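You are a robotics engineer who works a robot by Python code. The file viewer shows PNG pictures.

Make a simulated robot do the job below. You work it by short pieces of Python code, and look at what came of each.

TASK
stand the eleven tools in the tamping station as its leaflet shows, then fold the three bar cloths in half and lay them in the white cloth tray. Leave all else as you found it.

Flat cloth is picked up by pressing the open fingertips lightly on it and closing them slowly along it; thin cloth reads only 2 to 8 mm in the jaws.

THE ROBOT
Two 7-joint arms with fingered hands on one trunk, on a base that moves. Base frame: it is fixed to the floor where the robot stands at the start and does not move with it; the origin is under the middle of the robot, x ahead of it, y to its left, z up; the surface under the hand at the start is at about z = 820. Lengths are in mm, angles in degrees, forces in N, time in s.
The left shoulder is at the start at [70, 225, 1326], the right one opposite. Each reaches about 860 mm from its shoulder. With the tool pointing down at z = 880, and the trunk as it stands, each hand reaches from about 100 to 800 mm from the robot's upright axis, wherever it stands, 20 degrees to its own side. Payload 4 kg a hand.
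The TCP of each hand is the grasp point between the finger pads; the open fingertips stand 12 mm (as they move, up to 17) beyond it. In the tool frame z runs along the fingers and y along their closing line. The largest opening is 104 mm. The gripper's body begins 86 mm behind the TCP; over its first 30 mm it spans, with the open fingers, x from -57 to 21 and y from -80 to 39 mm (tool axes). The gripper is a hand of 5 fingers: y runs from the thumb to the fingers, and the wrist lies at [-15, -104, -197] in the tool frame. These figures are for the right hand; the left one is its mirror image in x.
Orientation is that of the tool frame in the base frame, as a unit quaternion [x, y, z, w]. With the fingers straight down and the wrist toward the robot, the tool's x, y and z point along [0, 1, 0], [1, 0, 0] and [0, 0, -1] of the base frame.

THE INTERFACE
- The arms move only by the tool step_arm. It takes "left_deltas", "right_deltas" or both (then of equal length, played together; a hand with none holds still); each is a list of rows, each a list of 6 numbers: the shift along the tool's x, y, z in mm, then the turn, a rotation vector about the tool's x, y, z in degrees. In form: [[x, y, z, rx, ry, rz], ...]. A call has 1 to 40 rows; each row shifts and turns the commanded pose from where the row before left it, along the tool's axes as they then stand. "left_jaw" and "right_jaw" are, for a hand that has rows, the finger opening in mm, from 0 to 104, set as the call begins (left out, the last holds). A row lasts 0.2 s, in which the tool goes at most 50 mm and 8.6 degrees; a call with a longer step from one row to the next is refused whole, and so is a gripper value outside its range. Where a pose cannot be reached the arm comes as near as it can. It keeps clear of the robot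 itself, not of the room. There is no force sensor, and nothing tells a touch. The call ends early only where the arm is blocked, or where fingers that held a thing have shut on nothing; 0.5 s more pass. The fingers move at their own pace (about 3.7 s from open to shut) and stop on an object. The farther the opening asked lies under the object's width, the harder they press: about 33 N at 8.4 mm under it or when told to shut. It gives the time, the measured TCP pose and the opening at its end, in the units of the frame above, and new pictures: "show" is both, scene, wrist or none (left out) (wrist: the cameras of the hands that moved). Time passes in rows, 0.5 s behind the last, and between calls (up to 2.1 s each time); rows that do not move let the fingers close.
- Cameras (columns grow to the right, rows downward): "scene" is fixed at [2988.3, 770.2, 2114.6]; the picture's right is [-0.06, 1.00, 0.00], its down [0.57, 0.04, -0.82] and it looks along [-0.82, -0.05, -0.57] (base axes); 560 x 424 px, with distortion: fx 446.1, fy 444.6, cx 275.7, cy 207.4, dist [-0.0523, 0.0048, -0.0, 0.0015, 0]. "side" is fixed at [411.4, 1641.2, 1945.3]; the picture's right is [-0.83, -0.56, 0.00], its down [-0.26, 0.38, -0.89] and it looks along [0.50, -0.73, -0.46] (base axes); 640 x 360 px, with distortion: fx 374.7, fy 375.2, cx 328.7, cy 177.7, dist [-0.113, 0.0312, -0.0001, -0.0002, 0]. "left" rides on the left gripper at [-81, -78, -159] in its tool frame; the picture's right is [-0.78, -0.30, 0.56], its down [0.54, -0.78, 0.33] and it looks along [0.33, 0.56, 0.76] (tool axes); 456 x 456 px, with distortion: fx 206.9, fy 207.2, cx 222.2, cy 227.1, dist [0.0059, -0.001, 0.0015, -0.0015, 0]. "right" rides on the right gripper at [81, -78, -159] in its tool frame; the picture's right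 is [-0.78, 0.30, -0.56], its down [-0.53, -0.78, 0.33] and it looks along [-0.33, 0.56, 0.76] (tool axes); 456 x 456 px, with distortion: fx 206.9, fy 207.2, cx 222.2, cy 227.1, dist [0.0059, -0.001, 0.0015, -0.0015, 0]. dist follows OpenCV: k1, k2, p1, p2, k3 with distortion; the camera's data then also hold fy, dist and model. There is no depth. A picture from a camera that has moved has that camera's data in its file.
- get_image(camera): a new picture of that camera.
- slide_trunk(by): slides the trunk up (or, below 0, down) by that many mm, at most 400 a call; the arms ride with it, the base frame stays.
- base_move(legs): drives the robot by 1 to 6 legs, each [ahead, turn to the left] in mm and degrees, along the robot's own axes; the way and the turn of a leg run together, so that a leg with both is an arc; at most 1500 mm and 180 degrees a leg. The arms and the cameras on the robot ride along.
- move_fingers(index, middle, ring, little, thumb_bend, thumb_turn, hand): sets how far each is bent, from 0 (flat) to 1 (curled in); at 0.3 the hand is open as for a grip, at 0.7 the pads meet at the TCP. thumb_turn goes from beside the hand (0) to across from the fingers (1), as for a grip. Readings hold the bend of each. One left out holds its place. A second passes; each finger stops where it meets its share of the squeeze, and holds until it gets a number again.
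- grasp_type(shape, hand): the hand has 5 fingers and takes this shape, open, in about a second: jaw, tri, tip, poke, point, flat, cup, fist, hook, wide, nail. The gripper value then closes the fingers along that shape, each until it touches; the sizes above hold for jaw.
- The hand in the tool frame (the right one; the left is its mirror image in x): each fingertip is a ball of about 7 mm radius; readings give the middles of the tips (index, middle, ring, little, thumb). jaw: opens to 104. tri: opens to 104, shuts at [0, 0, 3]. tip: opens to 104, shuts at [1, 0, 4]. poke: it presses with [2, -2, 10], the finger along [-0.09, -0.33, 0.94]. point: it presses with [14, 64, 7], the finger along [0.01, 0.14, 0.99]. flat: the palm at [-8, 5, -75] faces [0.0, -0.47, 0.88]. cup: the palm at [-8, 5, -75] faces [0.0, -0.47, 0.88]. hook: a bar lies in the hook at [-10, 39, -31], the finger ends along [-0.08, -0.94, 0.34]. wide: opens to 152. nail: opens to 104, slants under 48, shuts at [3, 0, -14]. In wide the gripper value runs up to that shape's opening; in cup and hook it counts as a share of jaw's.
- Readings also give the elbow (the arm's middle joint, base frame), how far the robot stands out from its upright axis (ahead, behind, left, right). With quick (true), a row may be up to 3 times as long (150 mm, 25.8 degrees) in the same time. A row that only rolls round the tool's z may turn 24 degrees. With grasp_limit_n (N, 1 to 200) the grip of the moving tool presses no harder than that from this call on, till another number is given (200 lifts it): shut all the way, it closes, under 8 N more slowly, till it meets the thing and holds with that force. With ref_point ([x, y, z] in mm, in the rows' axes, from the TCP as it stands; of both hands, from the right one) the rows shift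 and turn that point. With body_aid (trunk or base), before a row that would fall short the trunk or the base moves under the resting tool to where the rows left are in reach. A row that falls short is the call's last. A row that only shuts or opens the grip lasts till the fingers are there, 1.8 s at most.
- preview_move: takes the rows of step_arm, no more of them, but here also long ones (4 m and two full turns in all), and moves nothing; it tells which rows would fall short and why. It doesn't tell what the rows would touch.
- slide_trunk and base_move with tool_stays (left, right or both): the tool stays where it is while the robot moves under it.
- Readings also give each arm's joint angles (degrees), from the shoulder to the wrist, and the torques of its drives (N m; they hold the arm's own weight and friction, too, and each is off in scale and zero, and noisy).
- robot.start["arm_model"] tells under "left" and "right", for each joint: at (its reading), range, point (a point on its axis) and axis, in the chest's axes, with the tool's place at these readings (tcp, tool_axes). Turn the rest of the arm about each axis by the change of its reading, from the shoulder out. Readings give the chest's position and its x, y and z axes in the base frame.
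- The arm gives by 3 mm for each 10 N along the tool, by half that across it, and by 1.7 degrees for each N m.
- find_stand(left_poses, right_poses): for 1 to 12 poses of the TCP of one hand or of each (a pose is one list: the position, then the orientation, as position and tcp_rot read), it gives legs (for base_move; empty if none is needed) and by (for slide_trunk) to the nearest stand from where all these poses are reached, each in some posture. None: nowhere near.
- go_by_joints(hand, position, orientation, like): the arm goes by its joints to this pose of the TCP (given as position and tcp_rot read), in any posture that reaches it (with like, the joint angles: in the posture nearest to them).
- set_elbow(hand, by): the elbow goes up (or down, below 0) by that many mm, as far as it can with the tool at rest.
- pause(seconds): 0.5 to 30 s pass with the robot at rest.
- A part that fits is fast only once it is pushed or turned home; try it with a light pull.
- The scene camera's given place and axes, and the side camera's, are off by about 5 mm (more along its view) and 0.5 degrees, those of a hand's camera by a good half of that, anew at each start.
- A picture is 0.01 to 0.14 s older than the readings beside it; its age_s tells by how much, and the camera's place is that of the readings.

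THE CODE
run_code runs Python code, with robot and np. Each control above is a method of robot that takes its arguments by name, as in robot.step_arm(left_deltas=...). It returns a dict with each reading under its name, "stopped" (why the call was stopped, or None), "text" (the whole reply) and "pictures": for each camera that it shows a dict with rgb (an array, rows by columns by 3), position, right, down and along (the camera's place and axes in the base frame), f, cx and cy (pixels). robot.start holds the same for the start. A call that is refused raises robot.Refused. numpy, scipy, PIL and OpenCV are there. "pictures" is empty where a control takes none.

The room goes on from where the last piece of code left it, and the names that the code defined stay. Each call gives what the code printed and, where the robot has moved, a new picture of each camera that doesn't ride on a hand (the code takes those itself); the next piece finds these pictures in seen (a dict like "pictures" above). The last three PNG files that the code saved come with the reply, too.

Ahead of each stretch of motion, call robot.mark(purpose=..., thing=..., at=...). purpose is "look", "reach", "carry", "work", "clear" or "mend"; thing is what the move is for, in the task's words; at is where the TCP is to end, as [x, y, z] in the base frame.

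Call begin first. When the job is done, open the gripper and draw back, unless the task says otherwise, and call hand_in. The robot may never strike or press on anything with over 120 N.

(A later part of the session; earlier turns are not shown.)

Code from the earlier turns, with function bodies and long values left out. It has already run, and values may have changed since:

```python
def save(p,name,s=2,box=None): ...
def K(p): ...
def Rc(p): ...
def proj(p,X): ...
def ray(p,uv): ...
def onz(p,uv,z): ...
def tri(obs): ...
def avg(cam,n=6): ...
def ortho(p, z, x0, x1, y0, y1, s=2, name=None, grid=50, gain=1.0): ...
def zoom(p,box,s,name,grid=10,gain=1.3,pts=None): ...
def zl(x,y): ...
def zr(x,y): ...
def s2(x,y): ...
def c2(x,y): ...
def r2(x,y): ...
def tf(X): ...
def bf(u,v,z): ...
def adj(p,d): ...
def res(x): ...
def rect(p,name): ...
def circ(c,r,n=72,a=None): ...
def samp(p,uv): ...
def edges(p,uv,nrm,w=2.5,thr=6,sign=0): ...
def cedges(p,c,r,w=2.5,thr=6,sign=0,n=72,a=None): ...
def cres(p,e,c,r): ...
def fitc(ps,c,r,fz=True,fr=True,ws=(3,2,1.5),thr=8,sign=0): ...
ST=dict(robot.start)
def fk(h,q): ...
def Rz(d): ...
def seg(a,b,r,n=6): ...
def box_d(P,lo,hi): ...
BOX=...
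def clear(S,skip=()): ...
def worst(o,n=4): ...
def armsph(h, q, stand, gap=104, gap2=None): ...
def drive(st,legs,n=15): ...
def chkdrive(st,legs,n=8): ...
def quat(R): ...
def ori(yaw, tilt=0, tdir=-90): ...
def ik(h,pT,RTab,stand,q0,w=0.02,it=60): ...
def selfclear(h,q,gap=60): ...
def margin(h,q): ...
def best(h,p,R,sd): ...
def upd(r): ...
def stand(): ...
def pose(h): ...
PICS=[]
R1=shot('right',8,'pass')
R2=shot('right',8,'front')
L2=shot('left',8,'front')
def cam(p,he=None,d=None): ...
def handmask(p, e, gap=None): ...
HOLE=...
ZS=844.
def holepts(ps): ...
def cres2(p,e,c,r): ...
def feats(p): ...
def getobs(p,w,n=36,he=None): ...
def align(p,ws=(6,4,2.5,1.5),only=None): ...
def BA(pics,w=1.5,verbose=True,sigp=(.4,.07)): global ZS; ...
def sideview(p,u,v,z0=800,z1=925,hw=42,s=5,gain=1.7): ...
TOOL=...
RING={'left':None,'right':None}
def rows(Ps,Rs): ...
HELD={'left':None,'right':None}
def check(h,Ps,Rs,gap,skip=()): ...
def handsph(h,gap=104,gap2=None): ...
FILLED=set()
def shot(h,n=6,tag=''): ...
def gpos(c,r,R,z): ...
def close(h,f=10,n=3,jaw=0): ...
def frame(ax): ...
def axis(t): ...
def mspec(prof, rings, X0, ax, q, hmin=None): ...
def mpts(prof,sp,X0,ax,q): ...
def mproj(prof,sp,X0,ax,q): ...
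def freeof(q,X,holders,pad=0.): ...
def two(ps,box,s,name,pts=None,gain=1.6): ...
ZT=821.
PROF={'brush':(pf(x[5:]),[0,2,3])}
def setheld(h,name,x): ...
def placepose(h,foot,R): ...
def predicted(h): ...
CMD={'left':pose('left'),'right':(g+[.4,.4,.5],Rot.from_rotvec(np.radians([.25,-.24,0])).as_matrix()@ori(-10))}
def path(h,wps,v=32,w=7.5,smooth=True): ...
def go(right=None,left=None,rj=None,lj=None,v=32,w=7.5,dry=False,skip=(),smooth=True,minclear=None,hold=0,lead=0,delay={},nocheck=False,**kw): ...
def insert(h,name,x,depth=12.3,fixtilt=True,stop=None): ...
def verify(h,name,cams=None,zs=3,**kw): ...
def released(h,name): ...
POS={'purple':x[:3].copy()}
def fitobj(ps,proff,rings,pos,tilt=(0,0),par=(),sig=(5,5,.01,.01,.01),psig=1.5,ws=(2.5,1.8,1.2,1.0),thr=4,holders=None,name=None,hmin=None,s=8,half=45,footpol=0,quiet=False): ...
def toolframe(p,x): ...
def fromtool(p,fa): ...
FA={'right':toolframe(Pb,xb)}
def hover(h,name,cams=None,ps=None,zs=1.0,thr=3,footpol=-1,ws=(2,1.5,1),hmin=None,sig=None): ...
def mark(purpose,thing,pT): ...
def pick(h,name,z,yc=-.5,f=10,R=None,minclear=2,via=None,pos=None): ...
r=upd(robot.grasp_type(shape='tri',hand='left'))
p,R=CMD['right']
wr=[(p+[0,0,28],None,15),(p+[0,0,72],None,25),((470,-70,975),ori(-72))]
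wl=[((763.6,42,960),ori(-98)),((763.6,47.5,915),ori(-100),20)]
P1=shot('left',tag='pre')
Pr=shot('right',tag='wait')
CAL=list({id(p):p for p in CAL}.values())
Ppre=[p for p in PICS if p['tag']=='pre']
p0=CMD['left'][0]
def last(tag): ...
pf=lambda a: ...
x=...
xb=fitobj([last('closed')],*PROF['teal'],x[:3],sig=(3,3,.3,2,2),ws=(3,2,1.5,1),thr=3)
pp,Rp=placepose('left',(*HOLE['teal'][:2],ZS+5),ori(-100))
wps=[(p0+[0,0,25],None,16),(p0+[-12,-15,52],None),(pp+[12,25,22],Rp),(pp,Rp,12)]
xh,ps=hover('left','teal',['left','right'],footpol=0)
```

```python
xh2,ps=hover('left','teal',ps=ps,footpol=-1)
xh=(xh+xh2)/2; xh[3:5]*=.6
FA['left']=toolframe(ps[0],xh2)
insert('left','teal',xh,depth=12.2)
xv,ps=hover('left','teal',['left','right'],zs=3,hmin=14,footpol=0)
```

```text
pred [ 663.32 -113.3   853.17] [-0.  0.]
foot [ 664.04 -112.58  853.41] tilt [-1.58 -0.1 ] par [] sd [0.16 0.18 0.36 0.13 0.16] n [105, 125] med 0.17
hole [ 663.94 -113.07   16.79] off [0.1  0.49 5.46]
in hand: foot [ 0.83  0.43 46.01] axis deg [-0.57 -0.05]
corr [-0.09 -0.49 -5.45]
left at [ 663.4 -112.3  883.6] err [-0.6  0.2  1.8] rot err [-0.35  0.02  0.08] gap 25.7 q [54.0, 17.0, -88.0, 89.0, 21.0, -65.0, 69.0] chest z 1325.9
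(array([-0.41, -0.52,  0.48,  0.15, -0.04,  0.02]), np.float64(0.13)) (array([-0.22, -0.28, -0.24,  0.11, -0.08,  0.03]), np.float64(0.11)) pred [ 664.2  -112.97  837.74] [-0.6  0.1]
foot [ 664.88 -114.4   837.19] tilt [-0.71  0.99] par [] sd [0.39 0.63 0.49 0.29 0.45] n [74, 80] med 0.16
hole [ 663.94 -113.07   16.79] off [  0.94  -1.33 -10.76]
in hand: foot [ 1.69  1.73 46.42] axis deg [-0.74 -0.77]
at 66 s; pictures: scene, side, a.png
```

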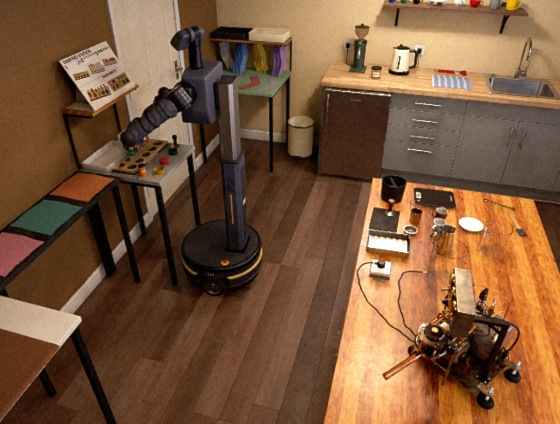

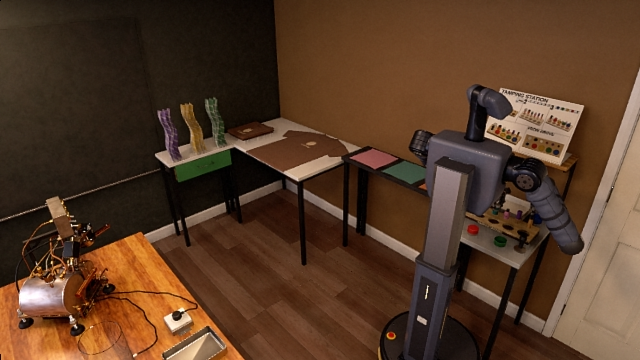

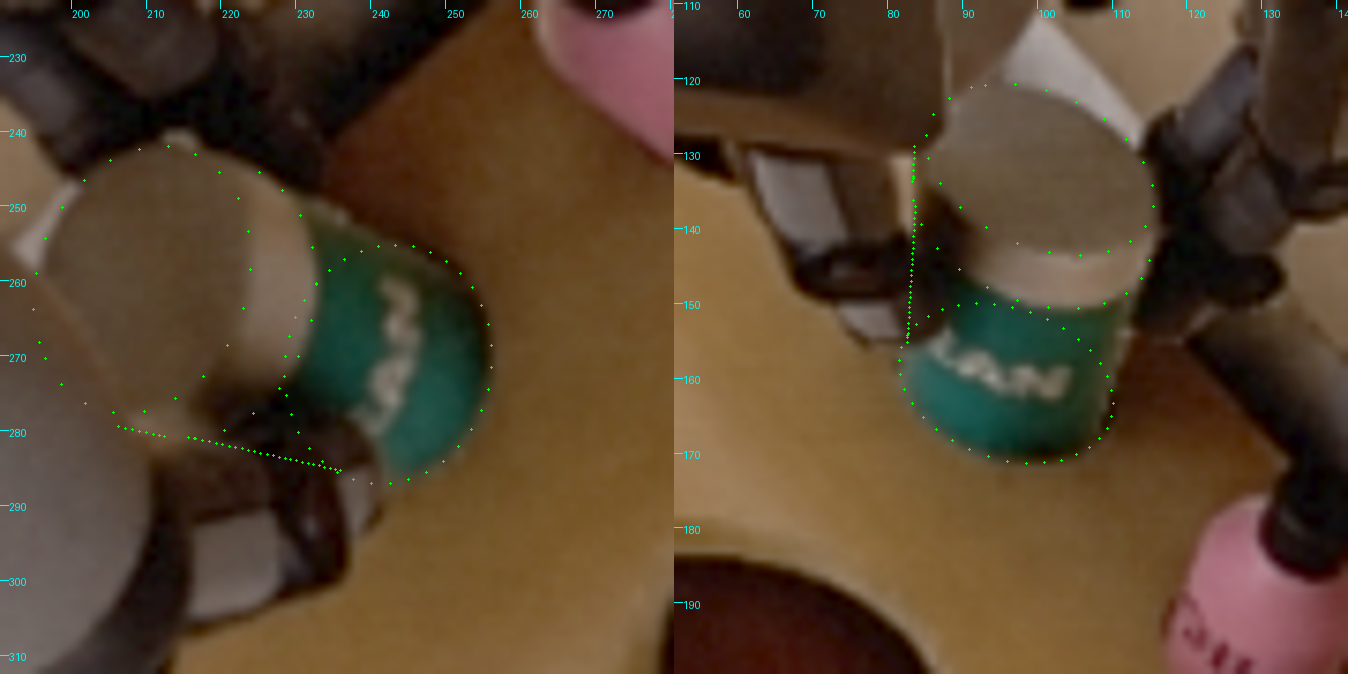

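```python
def released(h,name):
    H=np.array(PROF[name][0]); TOOL[name]=[HOLE[name][0],HOLE[name][1],837+H[-1,0],H[:,1].max()]; HELD[h]=None; FILLED.add(name)
released('left','teal')
p,R=CMD['left']
mark('clear','teal',p+[0,0,45])
wl=[(p+[0,0,22],None,14),(p+[0,0,48],None,25),((815,32,932),ori(-100)),((828.7,46.7,914),ori(-100),20)]
go(left=wl,lj=60,lead=2,minclear=0)
P1=shot('left',tag='pre'); print(align(P1,ws=(2,1.5)))
pf=lambda a:[(0,a[0]),(a[1],a[0]),(a[1]+.05,a[2]),(a[3]-1.2,a[2]),(a[3],a[4])]
x=fitobj([R1,L2,Ppre[1],P1],pf,[0,2,3,4],(828.7,46.7,ZT),par=(19,57,19,69,18),sig=(3,3,.3,.01,.01),name='b.png',half=35,thr=3,psig=1,ws=(2,1.5,1.2,1))
zoom(P1,(0,0,456,456),2.4,'c.png',grid=20,gain=1.7)
```

```text
left rows 14 margin 14 ikerr 0.0 q [46.0, 56.0, -91.0, 130.0, 10.0, -65.0, 75.0] [('teal', 9, 0), ('trayF', 17, 0), ('orange', 20, 14), ('station', 23, 0), ('pink', 36, 1)]
left at [829.5  47.5 913.2] err [ 0.8  0.8 -0.8] rot err [ 0.   -0.11  0.19] gap 58.7 q [46.0, 56.0, -91.0, 130.0, 10.0, -65.0, 76.0] chest z 1325.8
(array([-0.58,  0.01,  0.33, -0.05, -0.03,  0.03]), np.float64(0.11))
foot [828.72  46.92 821.28] tilt [-0. -0.] par [19.01 58.44 19.2  67.93 18.69] sd [0.05 0.05 0.17 0.01 0.01] n [116, 210, 210, 206] med 0.16
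at 71 s; pictures: scene, side, b.png, c.png
```

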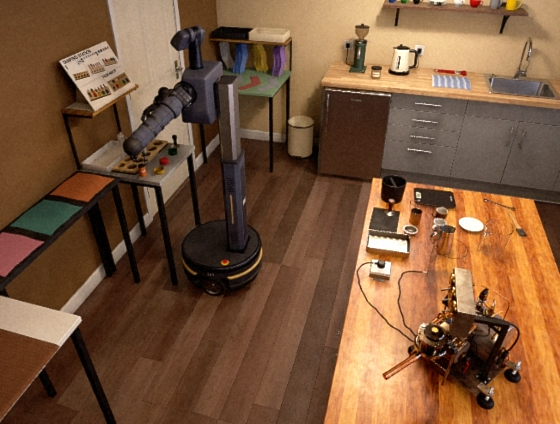

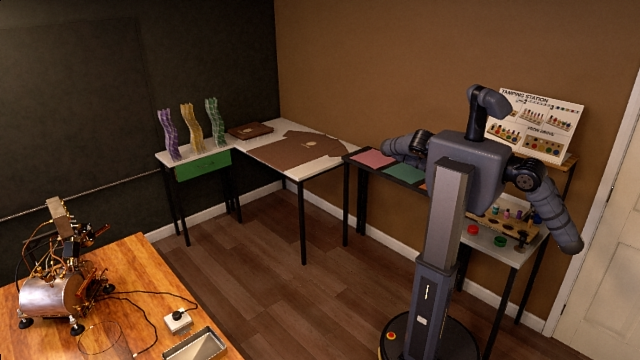

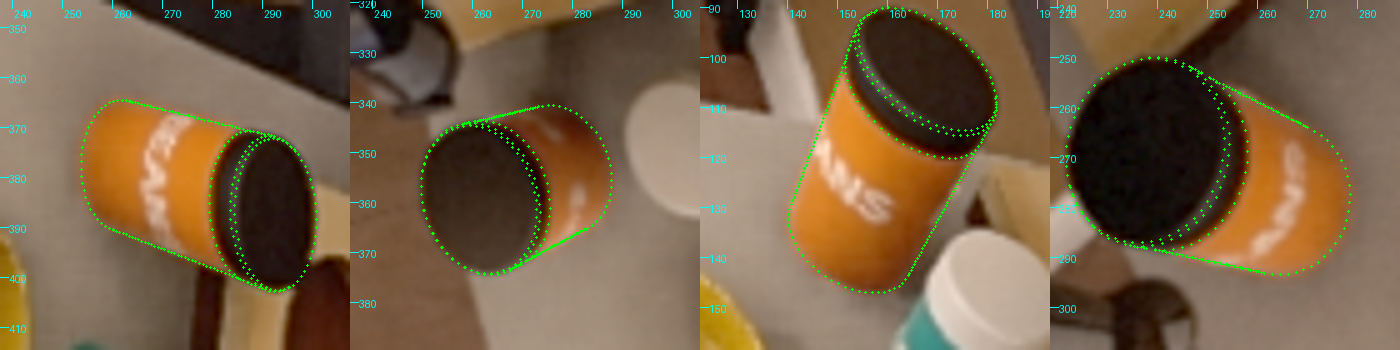

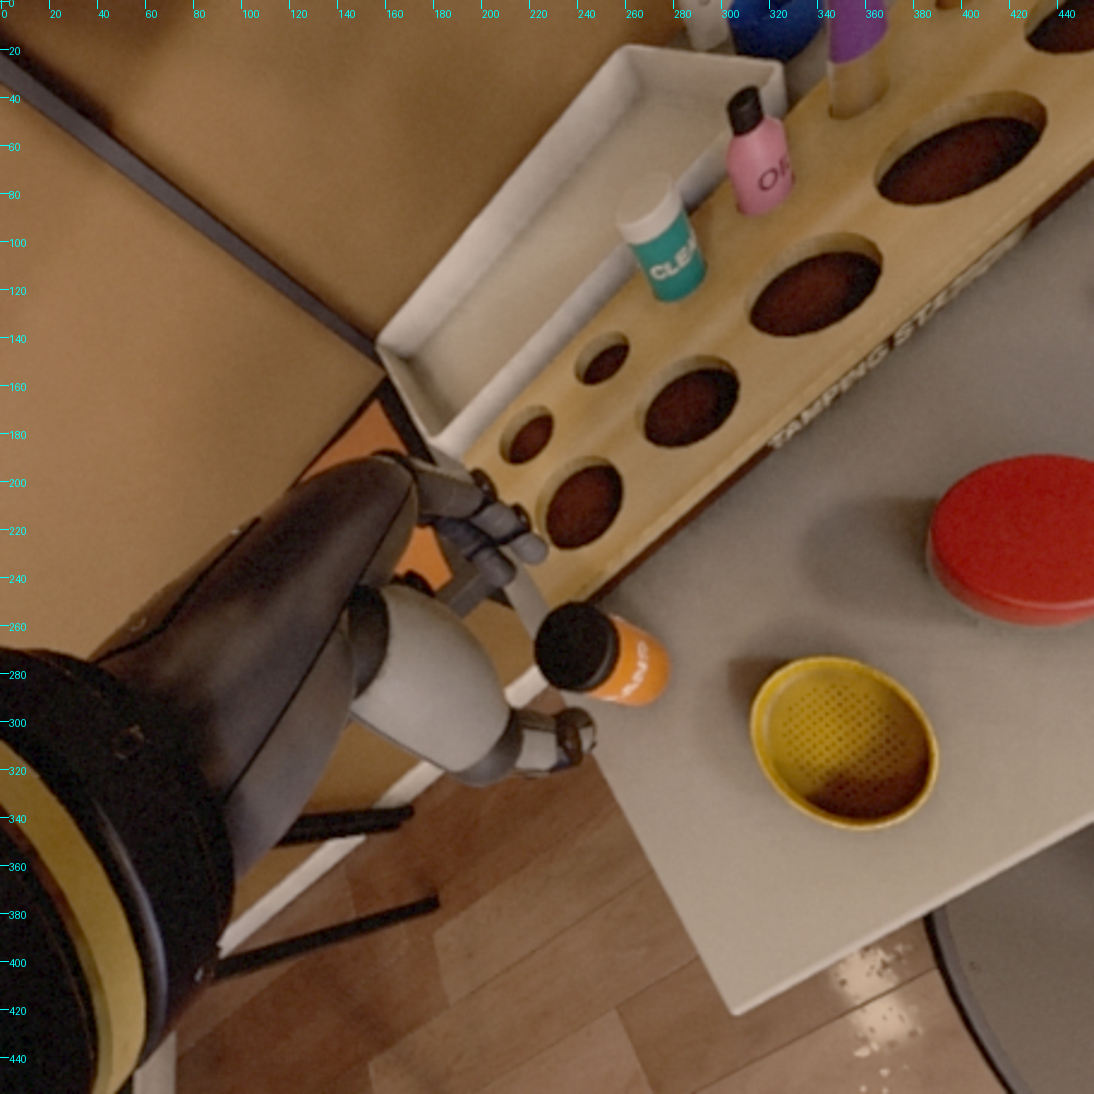

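```python
PROF['orange']=(pf(x[5:]),[0,2,4]); POS['orange']=x[:3].copy()
xb=pick('left','orange',869,yc=-.3)
assert 25<ST['left_finger_gap']<42 and np.abs(xb[3:5]).max()<4
pp,Rp=placepose('left',(*HOLE['orange'][:2],ZS+5),ori(-100))
p0=CMD['left'][0]
wps=[(p0+[0,0,25],None,16),(p0+[-12,-15,52],None),(pp+[12,25,22],Rp),(pp,Rp,12)]
mark('carry','orange',pp)
go(left=wps,minclear=3)
xh,ps=hover('left','orange',['left','right'])
```

```text
left rows 5 margin 14 ikerr 0.0 q [42.0, 54.0, -93.0, 123.0, 5.0, -60.0, 78.0] [('station', 10, 5), ('table', 37, 5), ('yellow', 42, 5), ('leg2', 71, 5), ('bench', 99, 5)]
left at [828.1  46.2 869. ] err [-0.2  0.   0. ] rot err [ 0.   -0.11  0.08] gap 58.7 q [42.0, 54.0, -92.0, 123.0, 4.0, -60.0, 77.0] chest z 1325.8
(array([-0.44, -0.43, -0.27, -0.15,  0.1 ,  0.  ]), np.float64(0.12))
gap 31.7 [[-8.2, 20.8, 4.1], [9.0, 21.8, 2.7], [25.6, -7.1, -61.3], [35.9, -8.1, -67.5], [-0.3, -24.9, 3.1]] t 74.0 [828.3  46.2 869. ]
(array([-0.41, -0.48, -0.23, -0.13,  0.11,  0.  ]), np.float64(0.12))
foot [828.31  46.86 821.09] tilt [-0.  0.] par [] sd [0.1  0.13 0.24 0.01 0.01] n [161] med 0.18
foot [828.9   45.29 821.16] tilt [0.17 0.37] par [] sd [0.15 0.18 0.27 0.16 0.18] n [108] med 0.17
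in hand: foot [ 0.62  0.78 47.84] axis deg [ 0.21 -0.42]
left rows 13 margin 17 ikerr 0.0 q [56.0, 28.0, -86.0, 96.0, 25.0, -63.0, 66.0] [('held-station', 5, 13), ('station', 17, 0), ('held-teal', 29, 13), ('teal', 30, 13), ('held-trayF', 32, 13)]
left at [ 726.6 -111.9  900.8] err [-0.5  0.5  0. ] rot err [-0.14  0.17  0.08] gap 30.7 q [56.0, 28.0, -87.0, 97.0, 25.0, -63.0, 66.0] chest z 1325.8
(array([-0.48, -0.35,  0.16,  0.05,  0.01, -0.07]), np.float64(0.11)) (array([-0.2 , -0.28, -0.26,  0.13, -0.09,  0.05]), np.float64(0.11)) pred [ 727.13 -112.29  853.35] [ 0.1 -0.1]
foot [ 727.   -112.45  853.52] tilt [-0.51  0.07] par [] sd [0.12 0.11 0.17 0.13 0.12] n [97, 131] med 0.16
hole [ 727.85 -112.92   19.78] off [-0.85  0.47  5.57]
in hand: foot [ 0.42  0.69 47.28] axis deg [-0.45 -0.23]
at 77 s; pictures: scene, side, a.png
```

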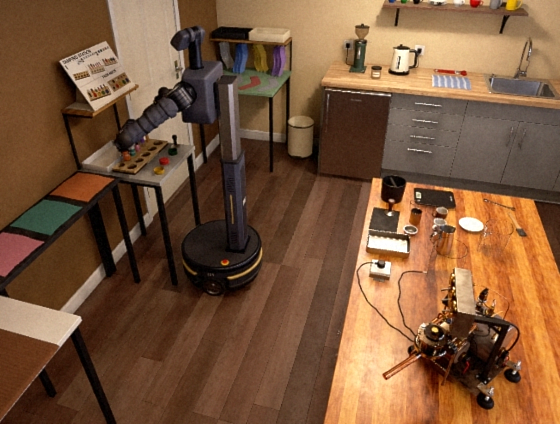

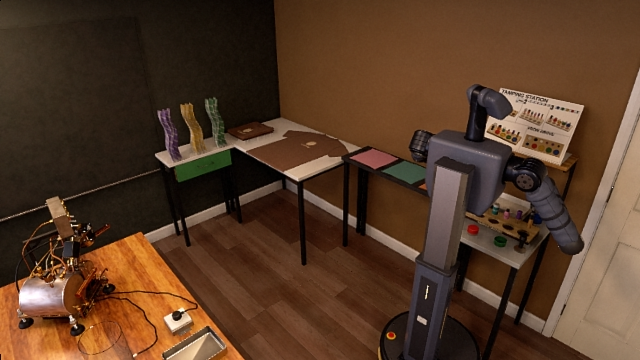

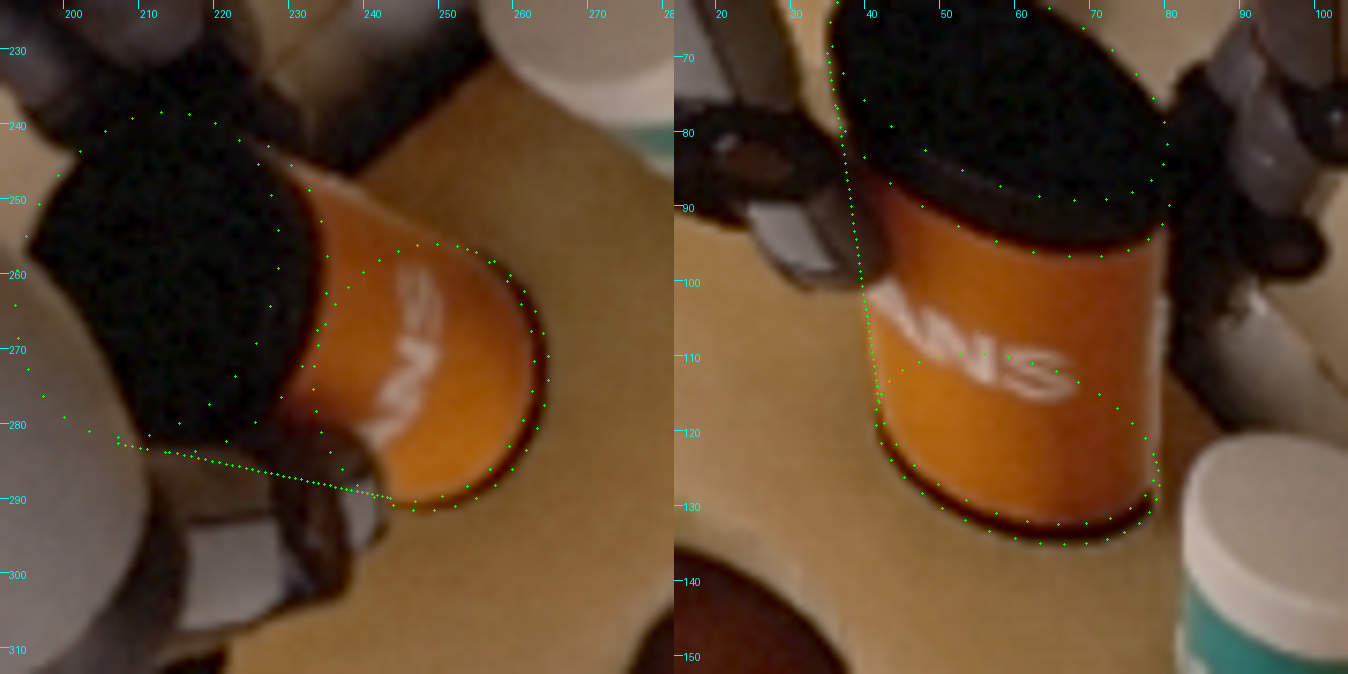

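```python
FA['left']=toolframe(ps[0],xh)
insert('left','orange',xh,depth=11.3)
xv,ps=hover('left','orange',['left','right'],zs=3,hmin=14,footpol=0)
Pw=last('wait'); Ppre=[p for p in PICS if p['tag']=='pre']
pf=lambda a:[(0,a[0]),(a[1],a[0]),(a[1]+.05,a[2]),(a[3]-2,a[2]),(a[3],a[4])]
x=fitobj([R2,L2,Ppre[3],Pw],pf,[0,2,4],(466.5,-320,ZT),par=(22,55,22,66,20.5),sig=(4,4,.3,.01,.01),name='b.png',half=25,thr=3,psig=1.5,ws=(3,2,1.5,1.2,1))
two([R2,L2],[(200,110,290,200),(345,40,435,130)],7.5,'c.png',gain=2)
```

```text
corr [ 0.85 -0.47 -5.57]
left at [ 728.2 -112.7  884.8] err [-0.2  0.2  0.9] rot err [-0.34  0.11  0.08] gap 30.7 q [54.0, 28.0, -87.0, 95.0, 23.0, -60.0, 66.0] chest z 1325.9
(array([-0.38, -0.25,  0.41,  0.  ,  0.03, -0.03]), np.float64(0.1)) (array([-0.17, -0.17, -0.29,  0.08, -0.06,  0.01]), np.float64(0.11)) pred [ 728.29 -113.25  837.76] [-0.1  0.3]
foot [ 727.97 -112.97  837.92] tilt [ 0.23 -0.22] par [] sd [0.33 0.31 0.21 0.29 0.26] n [57, 92] med 0.17
hole [ 727.85 -112.92   19.78] off [  0.12  -0.05 -10.03]
in hand: foot [ 0.11  0.39 46.88] axis deg [-0.09  0.14]
foot [ 473.22 -322.01  821.34] tilt [ 0. -0.] par [22.19 54.01 22.74 64.82 21.75] sd [0.09 0.21 0.2  0.01 0.01] n [195, 188, 137, 87] med 0.11
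at 79 s; pictures: scene, side, a.png, b.png, c.png
```

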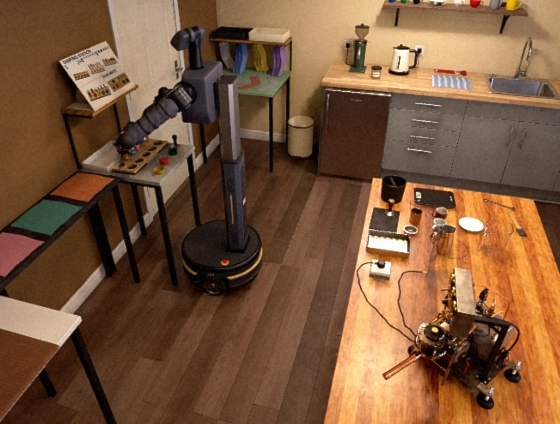

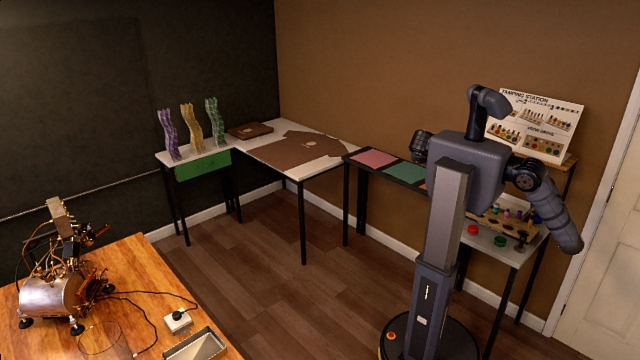

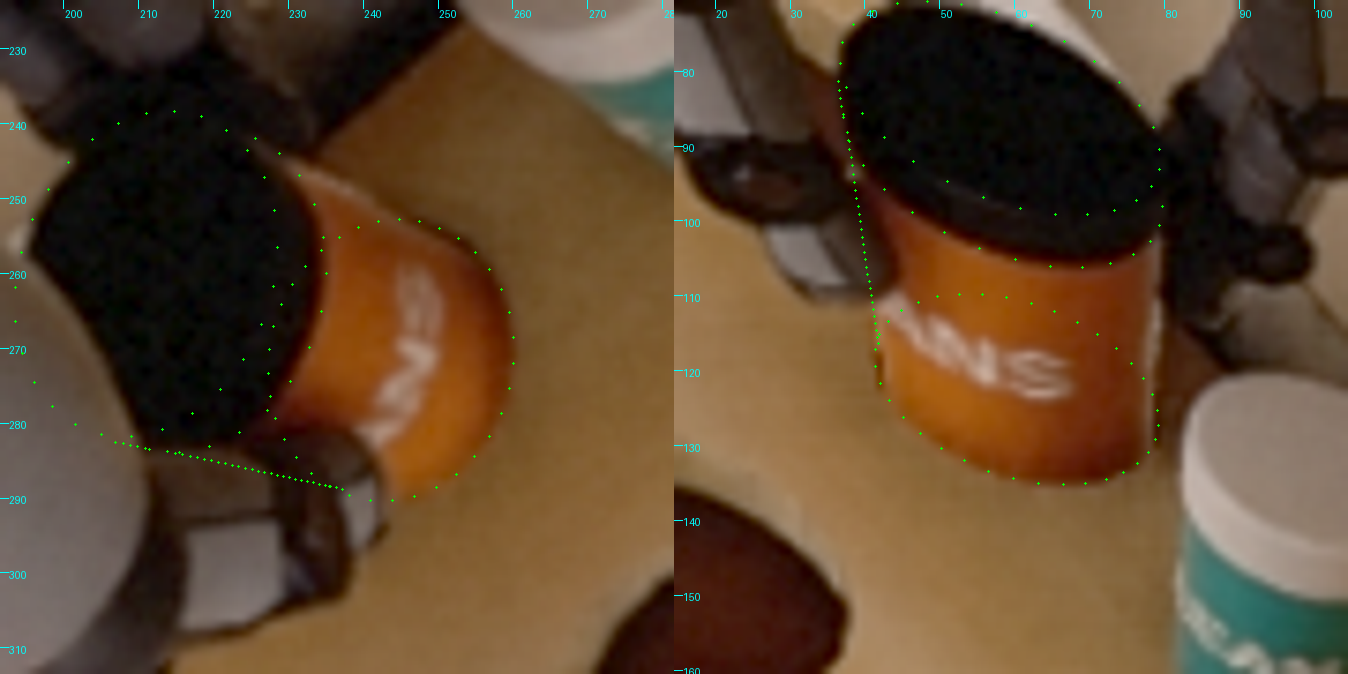

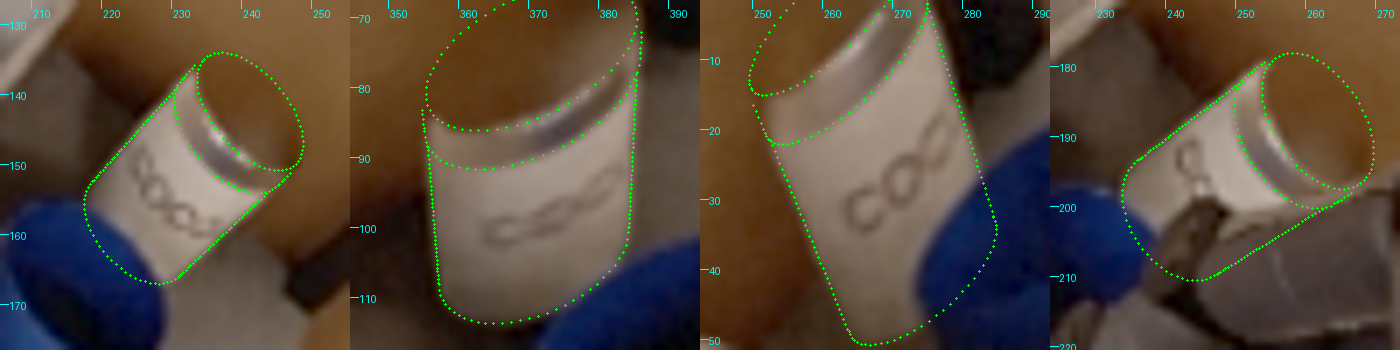

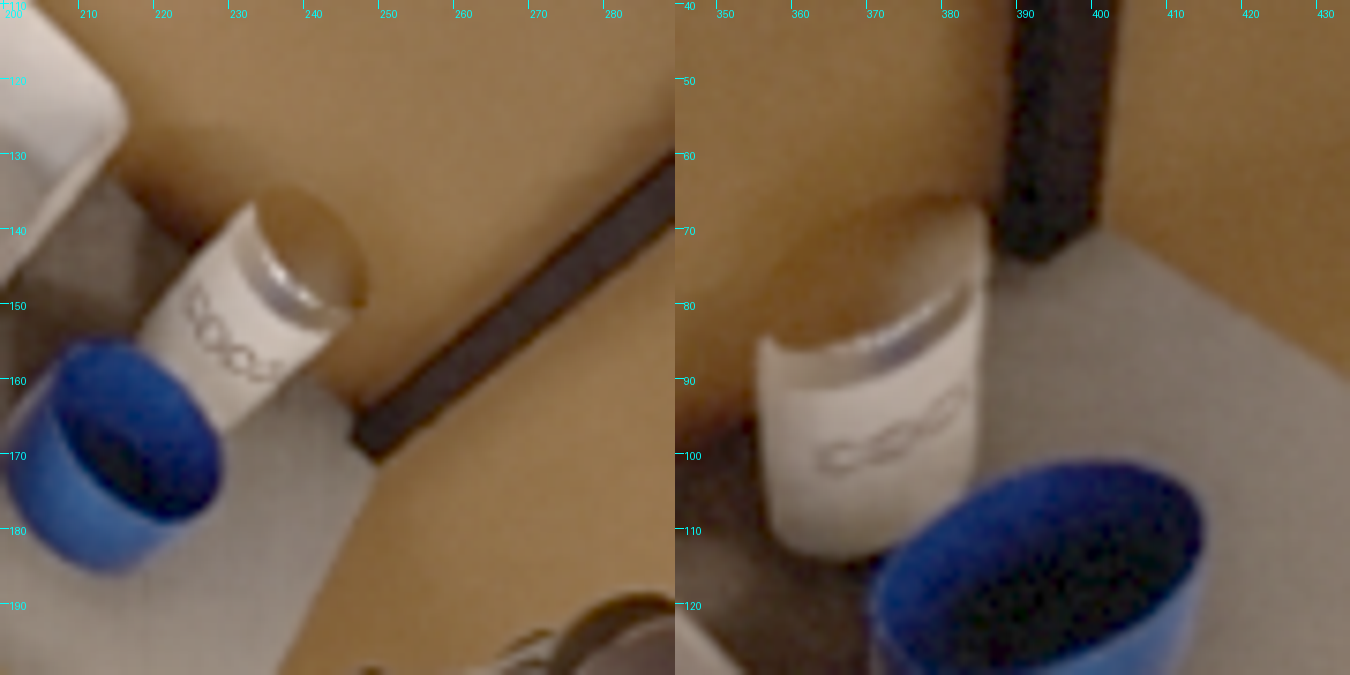

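```python
PROF['white']=(pf(x[5:]),[0,2,4]); POS['white']=x[:3].copy(); TOOL['white']=[x[0],x[1],887,22.7]
a=lambda x,y:np.array([200+x/7.5-.5,110+y/7.5-.5]); b=lambda x,y:np.array([345+(x-675)/7.5-.5,40+y/7.5-.5])
for n,uv in dict(postL=a(349,436),postR=a(378,466),postBack=a(355,412),edge=a(310,372),edge2=a(108,178),side=a(277,672)).items(): print(n,tf(onz(cam(R2),uv,ZT)))
for n,uv in dict(postL=b(1035,265),postR=b(1102,228),edge=b(700,450),side=b(1349,382)).items(): print(n,tf(onz(cam(L2),uv,ZT)))
h2=lambda x,y:np.array([x/2.4-.5,y/2.4-.5]); hh=lambda x,y:np.array([x/2-.5,y/2-.5])
print('tray NB',tf(tri([(cam(Pw),h2(572,398)),(cam(L2),hh(661,214)),(cam(R2),hh(434,251))])[0]))
print('tray FF',tf(tri([(cam(Pw),h2(78,78)),(cam(L2),hh(453,494)),(cam(R2),hh(1,20))])[0]))
print('tray FB',tf(tri([(cam(Pw),h2(323,81)),(cam(L2),hh(421,375))])[0]))
print('tray NF',tf(tri([(cam(L2),hh(767,325)),(cam(R2),hh(358,338))])[0]))
print('shelf FF bottom',tf(onz(cam(L2),hh(79,360),1180)),'top',tf(onz(cam(L2),hh(38,343),1198)))
im=ortho(cam(Pw),858,380,860,-600,-200,2,'a.png',gain=1.5)
```

```text
postL [ 414.7 -357.3  821. ]
postR [ 399.7 -356.4  821. ]
postBack [ 417.  -369.9  821. ]
edge [ 438.8 -368.3  821. ]
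edge2 [ 533.3 -367.2  821. ]
side [ 398.2 -243.2  821. ]
postL [ 413.7 -356.   821. ]
postR [ 399.3 -353.8  821. ]
edge [ 493.  -368.5  821. ]
side [ 398.6 -269.6  821. ]
tray NB [ 539.  -340.3  860.9]
tray FF [ 850.3 -166.5  862.5]
tray FB [ 852.  -342.1  863.3]
tray NF [ 537.4 -171.   853.3]
shelf FF bottom [ 886.1 -170.7 1180. ] top [ 877.  -162.6 1198. ]
at 79 s; pictures: a.png
```

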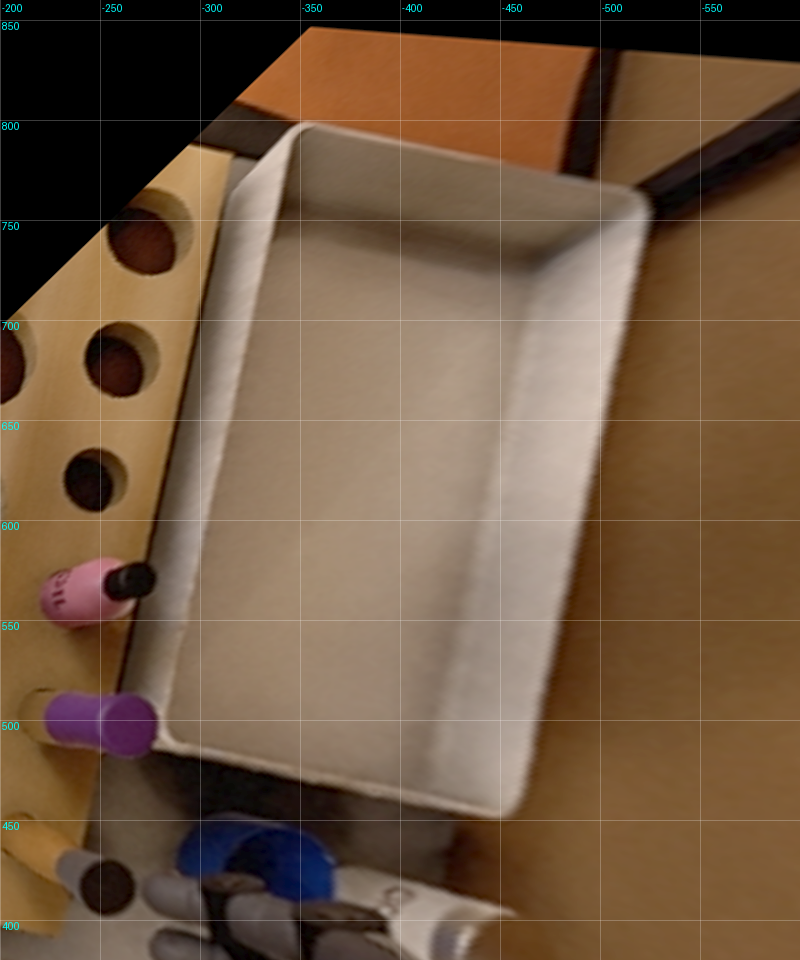

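```python
BOX.update({'post1':((398,-372,820),(416,-355,1175)),'post2':((860,-372,820),(878,-355,1175)),'wall':((-1000,-500,0),(3000,-370,2500)),'table':((398,-369,795),(878,178,821)),
'trayF':((537,-170,820),(853,-164,862)),'trayB':((537,-344,820),(853,-338,862)),'trayN':((536,-344,820),(542,-164,862)),'trayFar':((847,-344,820),(853,-164,862)),'station':((427,-146,820),(846,5,848)),
'brk1':((398,-370,1160),(416,-185,1178)),'brk2':((860,-370,1160),(878,-185,1178)),'shelf':((398,-375,1177),(880,-162,1200))})
released('left','orange')
sd=stand(); q0=ST['right_joint angles']
def evalpose(h,p,R,sd,gap,skip=(),q0=None):
    q,e=ik(h,p,R,sd,ST[h+'_joint angles'] if q0 is None else q0); S=armsph(h,q,sd,gap,RING[h]); return q,e,worst(clear(S,skip),3)
for dz in(0,-60):
  s_=(sd[0],sd[1],sd[2],sd[3]+dz)
  for yaw in(-150,-160,-170,-180):
    for t in(12,20,28):
        q,e,w=evalpose('right',(473.2,-322,868),ori(yaw,t,yaw+90),s_,62,('white',)); print(dz,yaw,t,q.round(),round(e),round(margin('right',q)),w)
for yaw in(-45,-60,-90,-120):
    for t in(15,20):
        q,e,w=evalpose('right',(795.7,-112.8,884),ori(yaw,t,yaw+90),sd,60,('white',)); print('place',yaw,t,q.round(),round(e),round(margin('right',q)),w)
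```

```text
0 -150 12 [ 47.  -1. -17.  37. -25. -67.  90.] 0 18 [('post1', 2), ('wall', 10), ('trayN', 21)]
0 -150 20 [ 40.  -0. -13.  48. -27. -62.  91.] 0 23 [('post1', 4), ('wall', 13), ('trayN', 21)]
0 -150 28 [ 34.  -1.  -8.  54. -30. -56.  93.] 0 22 [('post1', 7), ('wall', 13), ('trayN', 21)]
0 -160 12 [ 53.  -4. -16.  25. -29. -68. 102.] 0 10 [('wall', 5), ('post1', 5), ('trayN', 18)]
0 -160 20 [ 44.  -3. -12.  40. -33. -66. 103.] 0 20 [('post1', 10), ('wall', 18), ('trayN', 18)]
0 -160 28 [ 37.  -3.  -8.  49. -38. -61. 105.] 0 20 [('post1', 13), ('wall', 18), ('trayN', 18)]
0 -170 12 [ 57.  -6. -12.  16. -33. -70. 112.] 8 4 [('wall', -1), ('post1', 19), ('trayN', 20)]
0 -170 20 [ 50.  -6. -11.  28. -37. -69. 115.] 0 12 [('wall', 14), ('post1', 16), ('trayN', 17)]
0 -170 28 [ 42.  -6.  -8.  40. -43. -66. 117.] 0 17 [('trayN', 17), ('post1', 19), ('wall', 24)]
0 -180 12 [ 65.  -8. -11.   2. -34. -70. 124.] 24 -5 [('wall', -1), ('shelf', 14), ('trayN', 25)]
0 -180 20 [ 63.  -9.  -8.   2. -42. -66. 132.] 8 -5 [('wall', 7), ('trayN', 19), ('post1', 25)]
0 -180 28 [ 50.  -8.  -7.  25. -47. -69. 131.] 0 10 [('trayN', 16), ('trayB', 21), ('post1', 22)]
-60 -150 12 [ 46.   1. -18.  51. -21. -77.  85.] 0 24 [('post1', 2), ('wall', 10), ('trayN', 21)]
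-60 -150 20 [ 40.   2. -14.  59. -23. -73.  86.] 0 25 [('post1', 4), ('wall', 13), ('trayN', 21)]
-60 -150 28 [ 35.   1. -10.  65. -25. -66.  88.] 0 24 [('post1', 7), ('wall', 13), ('trayN', 21)]
-60 -160 12 [ 50.  -2. -16.  43. -26. -80.  94.] 0 21 [('wall', 5), ('post1', 5), ('trayN', 18)]
-60 -160 20 [ 43.  -1. -13.  53. -29. -77.  96.] 0 22 [('post1', 10), ('wall', 18), ('trayN', 18)]
-60 -160 28 [ 37.  -2. -10.  61. -33. -71.  98.] 0 21 [('post1', 13), ('wall', 18), ('trayN', 18)]
-60 -170 12 [ 56.  -5. -14.  31. -29. -82. 105.] 0 14 [('wall', -10), ('post1', 13), ('trayN', 17)]
-60 -170 20 [ 47.  -4. -12.  45. -34. -80. 106.] 0 19 [('wall', 14), ('post1', 16), ('trayN', 17)]
-60 -170 28 [ 41.  -5.  -9.  54. -39. -75. 109.] 0 18 [('trayN', 17), ('post1', 19), ('wall', 24)]
-60 -180 12 [ 69.  -9. -12.   3. -32. -76. 120.] 4 -4 [('wall', -20), ('trayN', 17), ('post1', 23)]
-60 -180 20 [ 54.  -7. -10.  32. -37. -82. 118.] 0 15 [('wall', 0), ('trayN', 16), ('trayB', 21)]
-60 -180 28 [ 46.  -7.  -8.  44. -43. -79. 120.] 0 16 [('trayN', 16), ('trayB', 21), ('post1', 22)]
place -45 15 [ 34.   1. -46.  71.  36. -57.   5.] 0 24 [('orange', 11), ('trayF', 17), ('station', 22)]
place -45 20 [ 34.   1. -44.  68.  43. -57.   2.] 0 24 [('orange', 8), ('trayF', 17), ('station', 22)]
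place -60 15 [ 29.  -1. -44.  76.  19. -59.  24.] 0 22 [('trayF', 14), ('orange', 15), ('station', 22)]
place -60 20 [ 29.  -0. -42.  75.  25. -56.  21.] 0 23 [('orange', 11), ('trayF', 14), ('station', 22)]
place -90 15 [ 23.  -9. -43.  79. -11. -67.  57.] 0 14 [('orange', 2), ('trayF', 14), ('station', 23)]
place -90 20 [ 20.  -7. -41.  80.  -9. -63.  57.] 0 16 [('orange', -3), ('trayF', 13), ('station', 22)]
place -120 15 [ 22. -19. -41.  70. -34. -79.  86.] 0 4 [('orange', 4), ('trayF', 17), ('station', 22)]
place -120 20 [ 18. -18. -40.  73. -35. -74.  87.] 0 5 [('orange', 0), ('trayF', 18), ('station', 22)]
at 79 s; pictures: none, as the robot has not moved
```

```python
p,R=CMD['left']
wl=[(p+[0,0,22],None,14),(p+[0,0,50],None,25),((860,95,950),ori(-112))]
def oriT(yaw,t): return ori(yaw,t,yaw+90)
Rw=oriT(-168,23)
wr=[((458,-160,962),oriT(-125,14)),((468,-250,938),oriT(-162,22)),((473.2,-318,914),Rw,22)]
mark('reach','white',wr[-1][0])
go(right=wr,left=wl,rj=64,lj=62,lead=2,dry=True)
```

```text
right rows 19 margin 20 ikerr 0.0 q [43.0, -2.0, -15.0, 50.0, -32.0, -77.0, 108.0] [('white', 18, 19), ('post1', 19, 19), ('shelf', 20, 14), ('wall', 26, 19), ('brush', 28, 9)]
left rows 14 margin 4 ikerr 0.0 q [48.0, 72.0, -92.0, 140.0, 14.0, -53.0, 63.0] [('orange', 9, 0), ('trayF', 14, 0), ('station', 24, 0), ('teal', 36, 1), ('table', 51, 0)]
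at 79 s; pictures: scene, side
```

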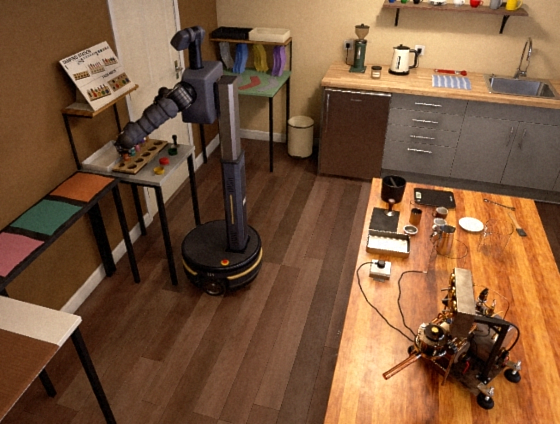

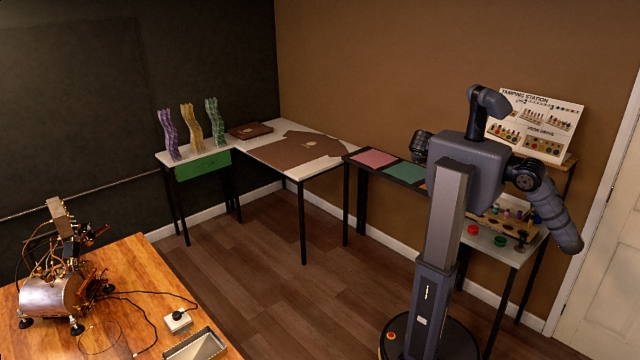

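```python
wl=[(p+[0,0,22],None,14),(p+[0,0,48],None,25),((860,90,930),ori(-112))]
wr=[((456,-155,958),oriT(-125,14)),((468,-245,930),oriT(-162,22)),((473.2,-318,912),Rw,22)]
mark('reach','white',wr[-1][0])
go(right=wr,left=wl,rj=64,lj=62,lead=2,minclear=5)
P1=shot('right',tag='pre'); Pl=shot('left',tag='wait'); print(align(P1,ws=(2,1.5)),align(Pl,ws=(2,1.5)))
print(worst(clear(armsph('right',ST['right_joint angles'],stand(),64,'tri')),5))
x=fitobj([P1],*PROF['white'],POS['white'],sig=(3,3,.3,.01,.01),name='a.png',thr=3)
zoom(P1,(0,0,456,456),2.4,'b.png',grid=20,gain=1.7,pts=holepts([P1])[0]);zoom(Pl,(0,0,456,456),2.4,'c.png',grid=20,gain=1.7)
```

```text
right rows 19 margin 20 ikerr 0.0 q [43.0, -2.0, -15.0, 49.0, -32.0, -77.0, 108.0] [('white', 17, 19), ('post1', 19, 19), ('brush', 23, 9), ('wall', 26, 19), ('shelf', 28, 15)]
left rows 13 margin 8 ikerr 0.0 q [46.0, 70.0, -93.0, 136.0, 12.0, -51.0, 64.0] [('orange', 9, 0), ('trayF', 14, 0), ('station', 24, 0), ('teal', 36, 1), ('table', 51, 0)]
right at [ 473.8 -318.   911.9] err [ 0.6 -0.  -0.1] rot err [0.06 0.01 0.04] gap 64.4 q [45.0, 3.0, -28.0, 49.0, -20.0, -80.0, 114.0] chest z 1325.9
left at [859.9  90.9 929.7] err [-0.1  0.9 -0.3] rot err [0.14 0.33 0.01] gap 62.0 q [46.0, 70.0, -93.0, 136.0, 12.0, -51.0, 64.0] chest z 1325.9
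(array([0., 0., 0., 0., 0., 0.]), np.float64(0.0)) (array([-0.77,  0.02,  0.14, -0.08, -0.02,  0.05]), np.float64(0.12))
[('white', 16), ('post1', 20), ('wall', 27), ('shelf', 39), ('trayN', 44)]
foot [ 472.51 -321.47  821.34] tilt [0. 0.] par [] sd [0.11 0.07 0.26 0.01 0.01] n [151] med 0.18
at 84 s; pictures: scene, side, a.png, b.png, c.png
```

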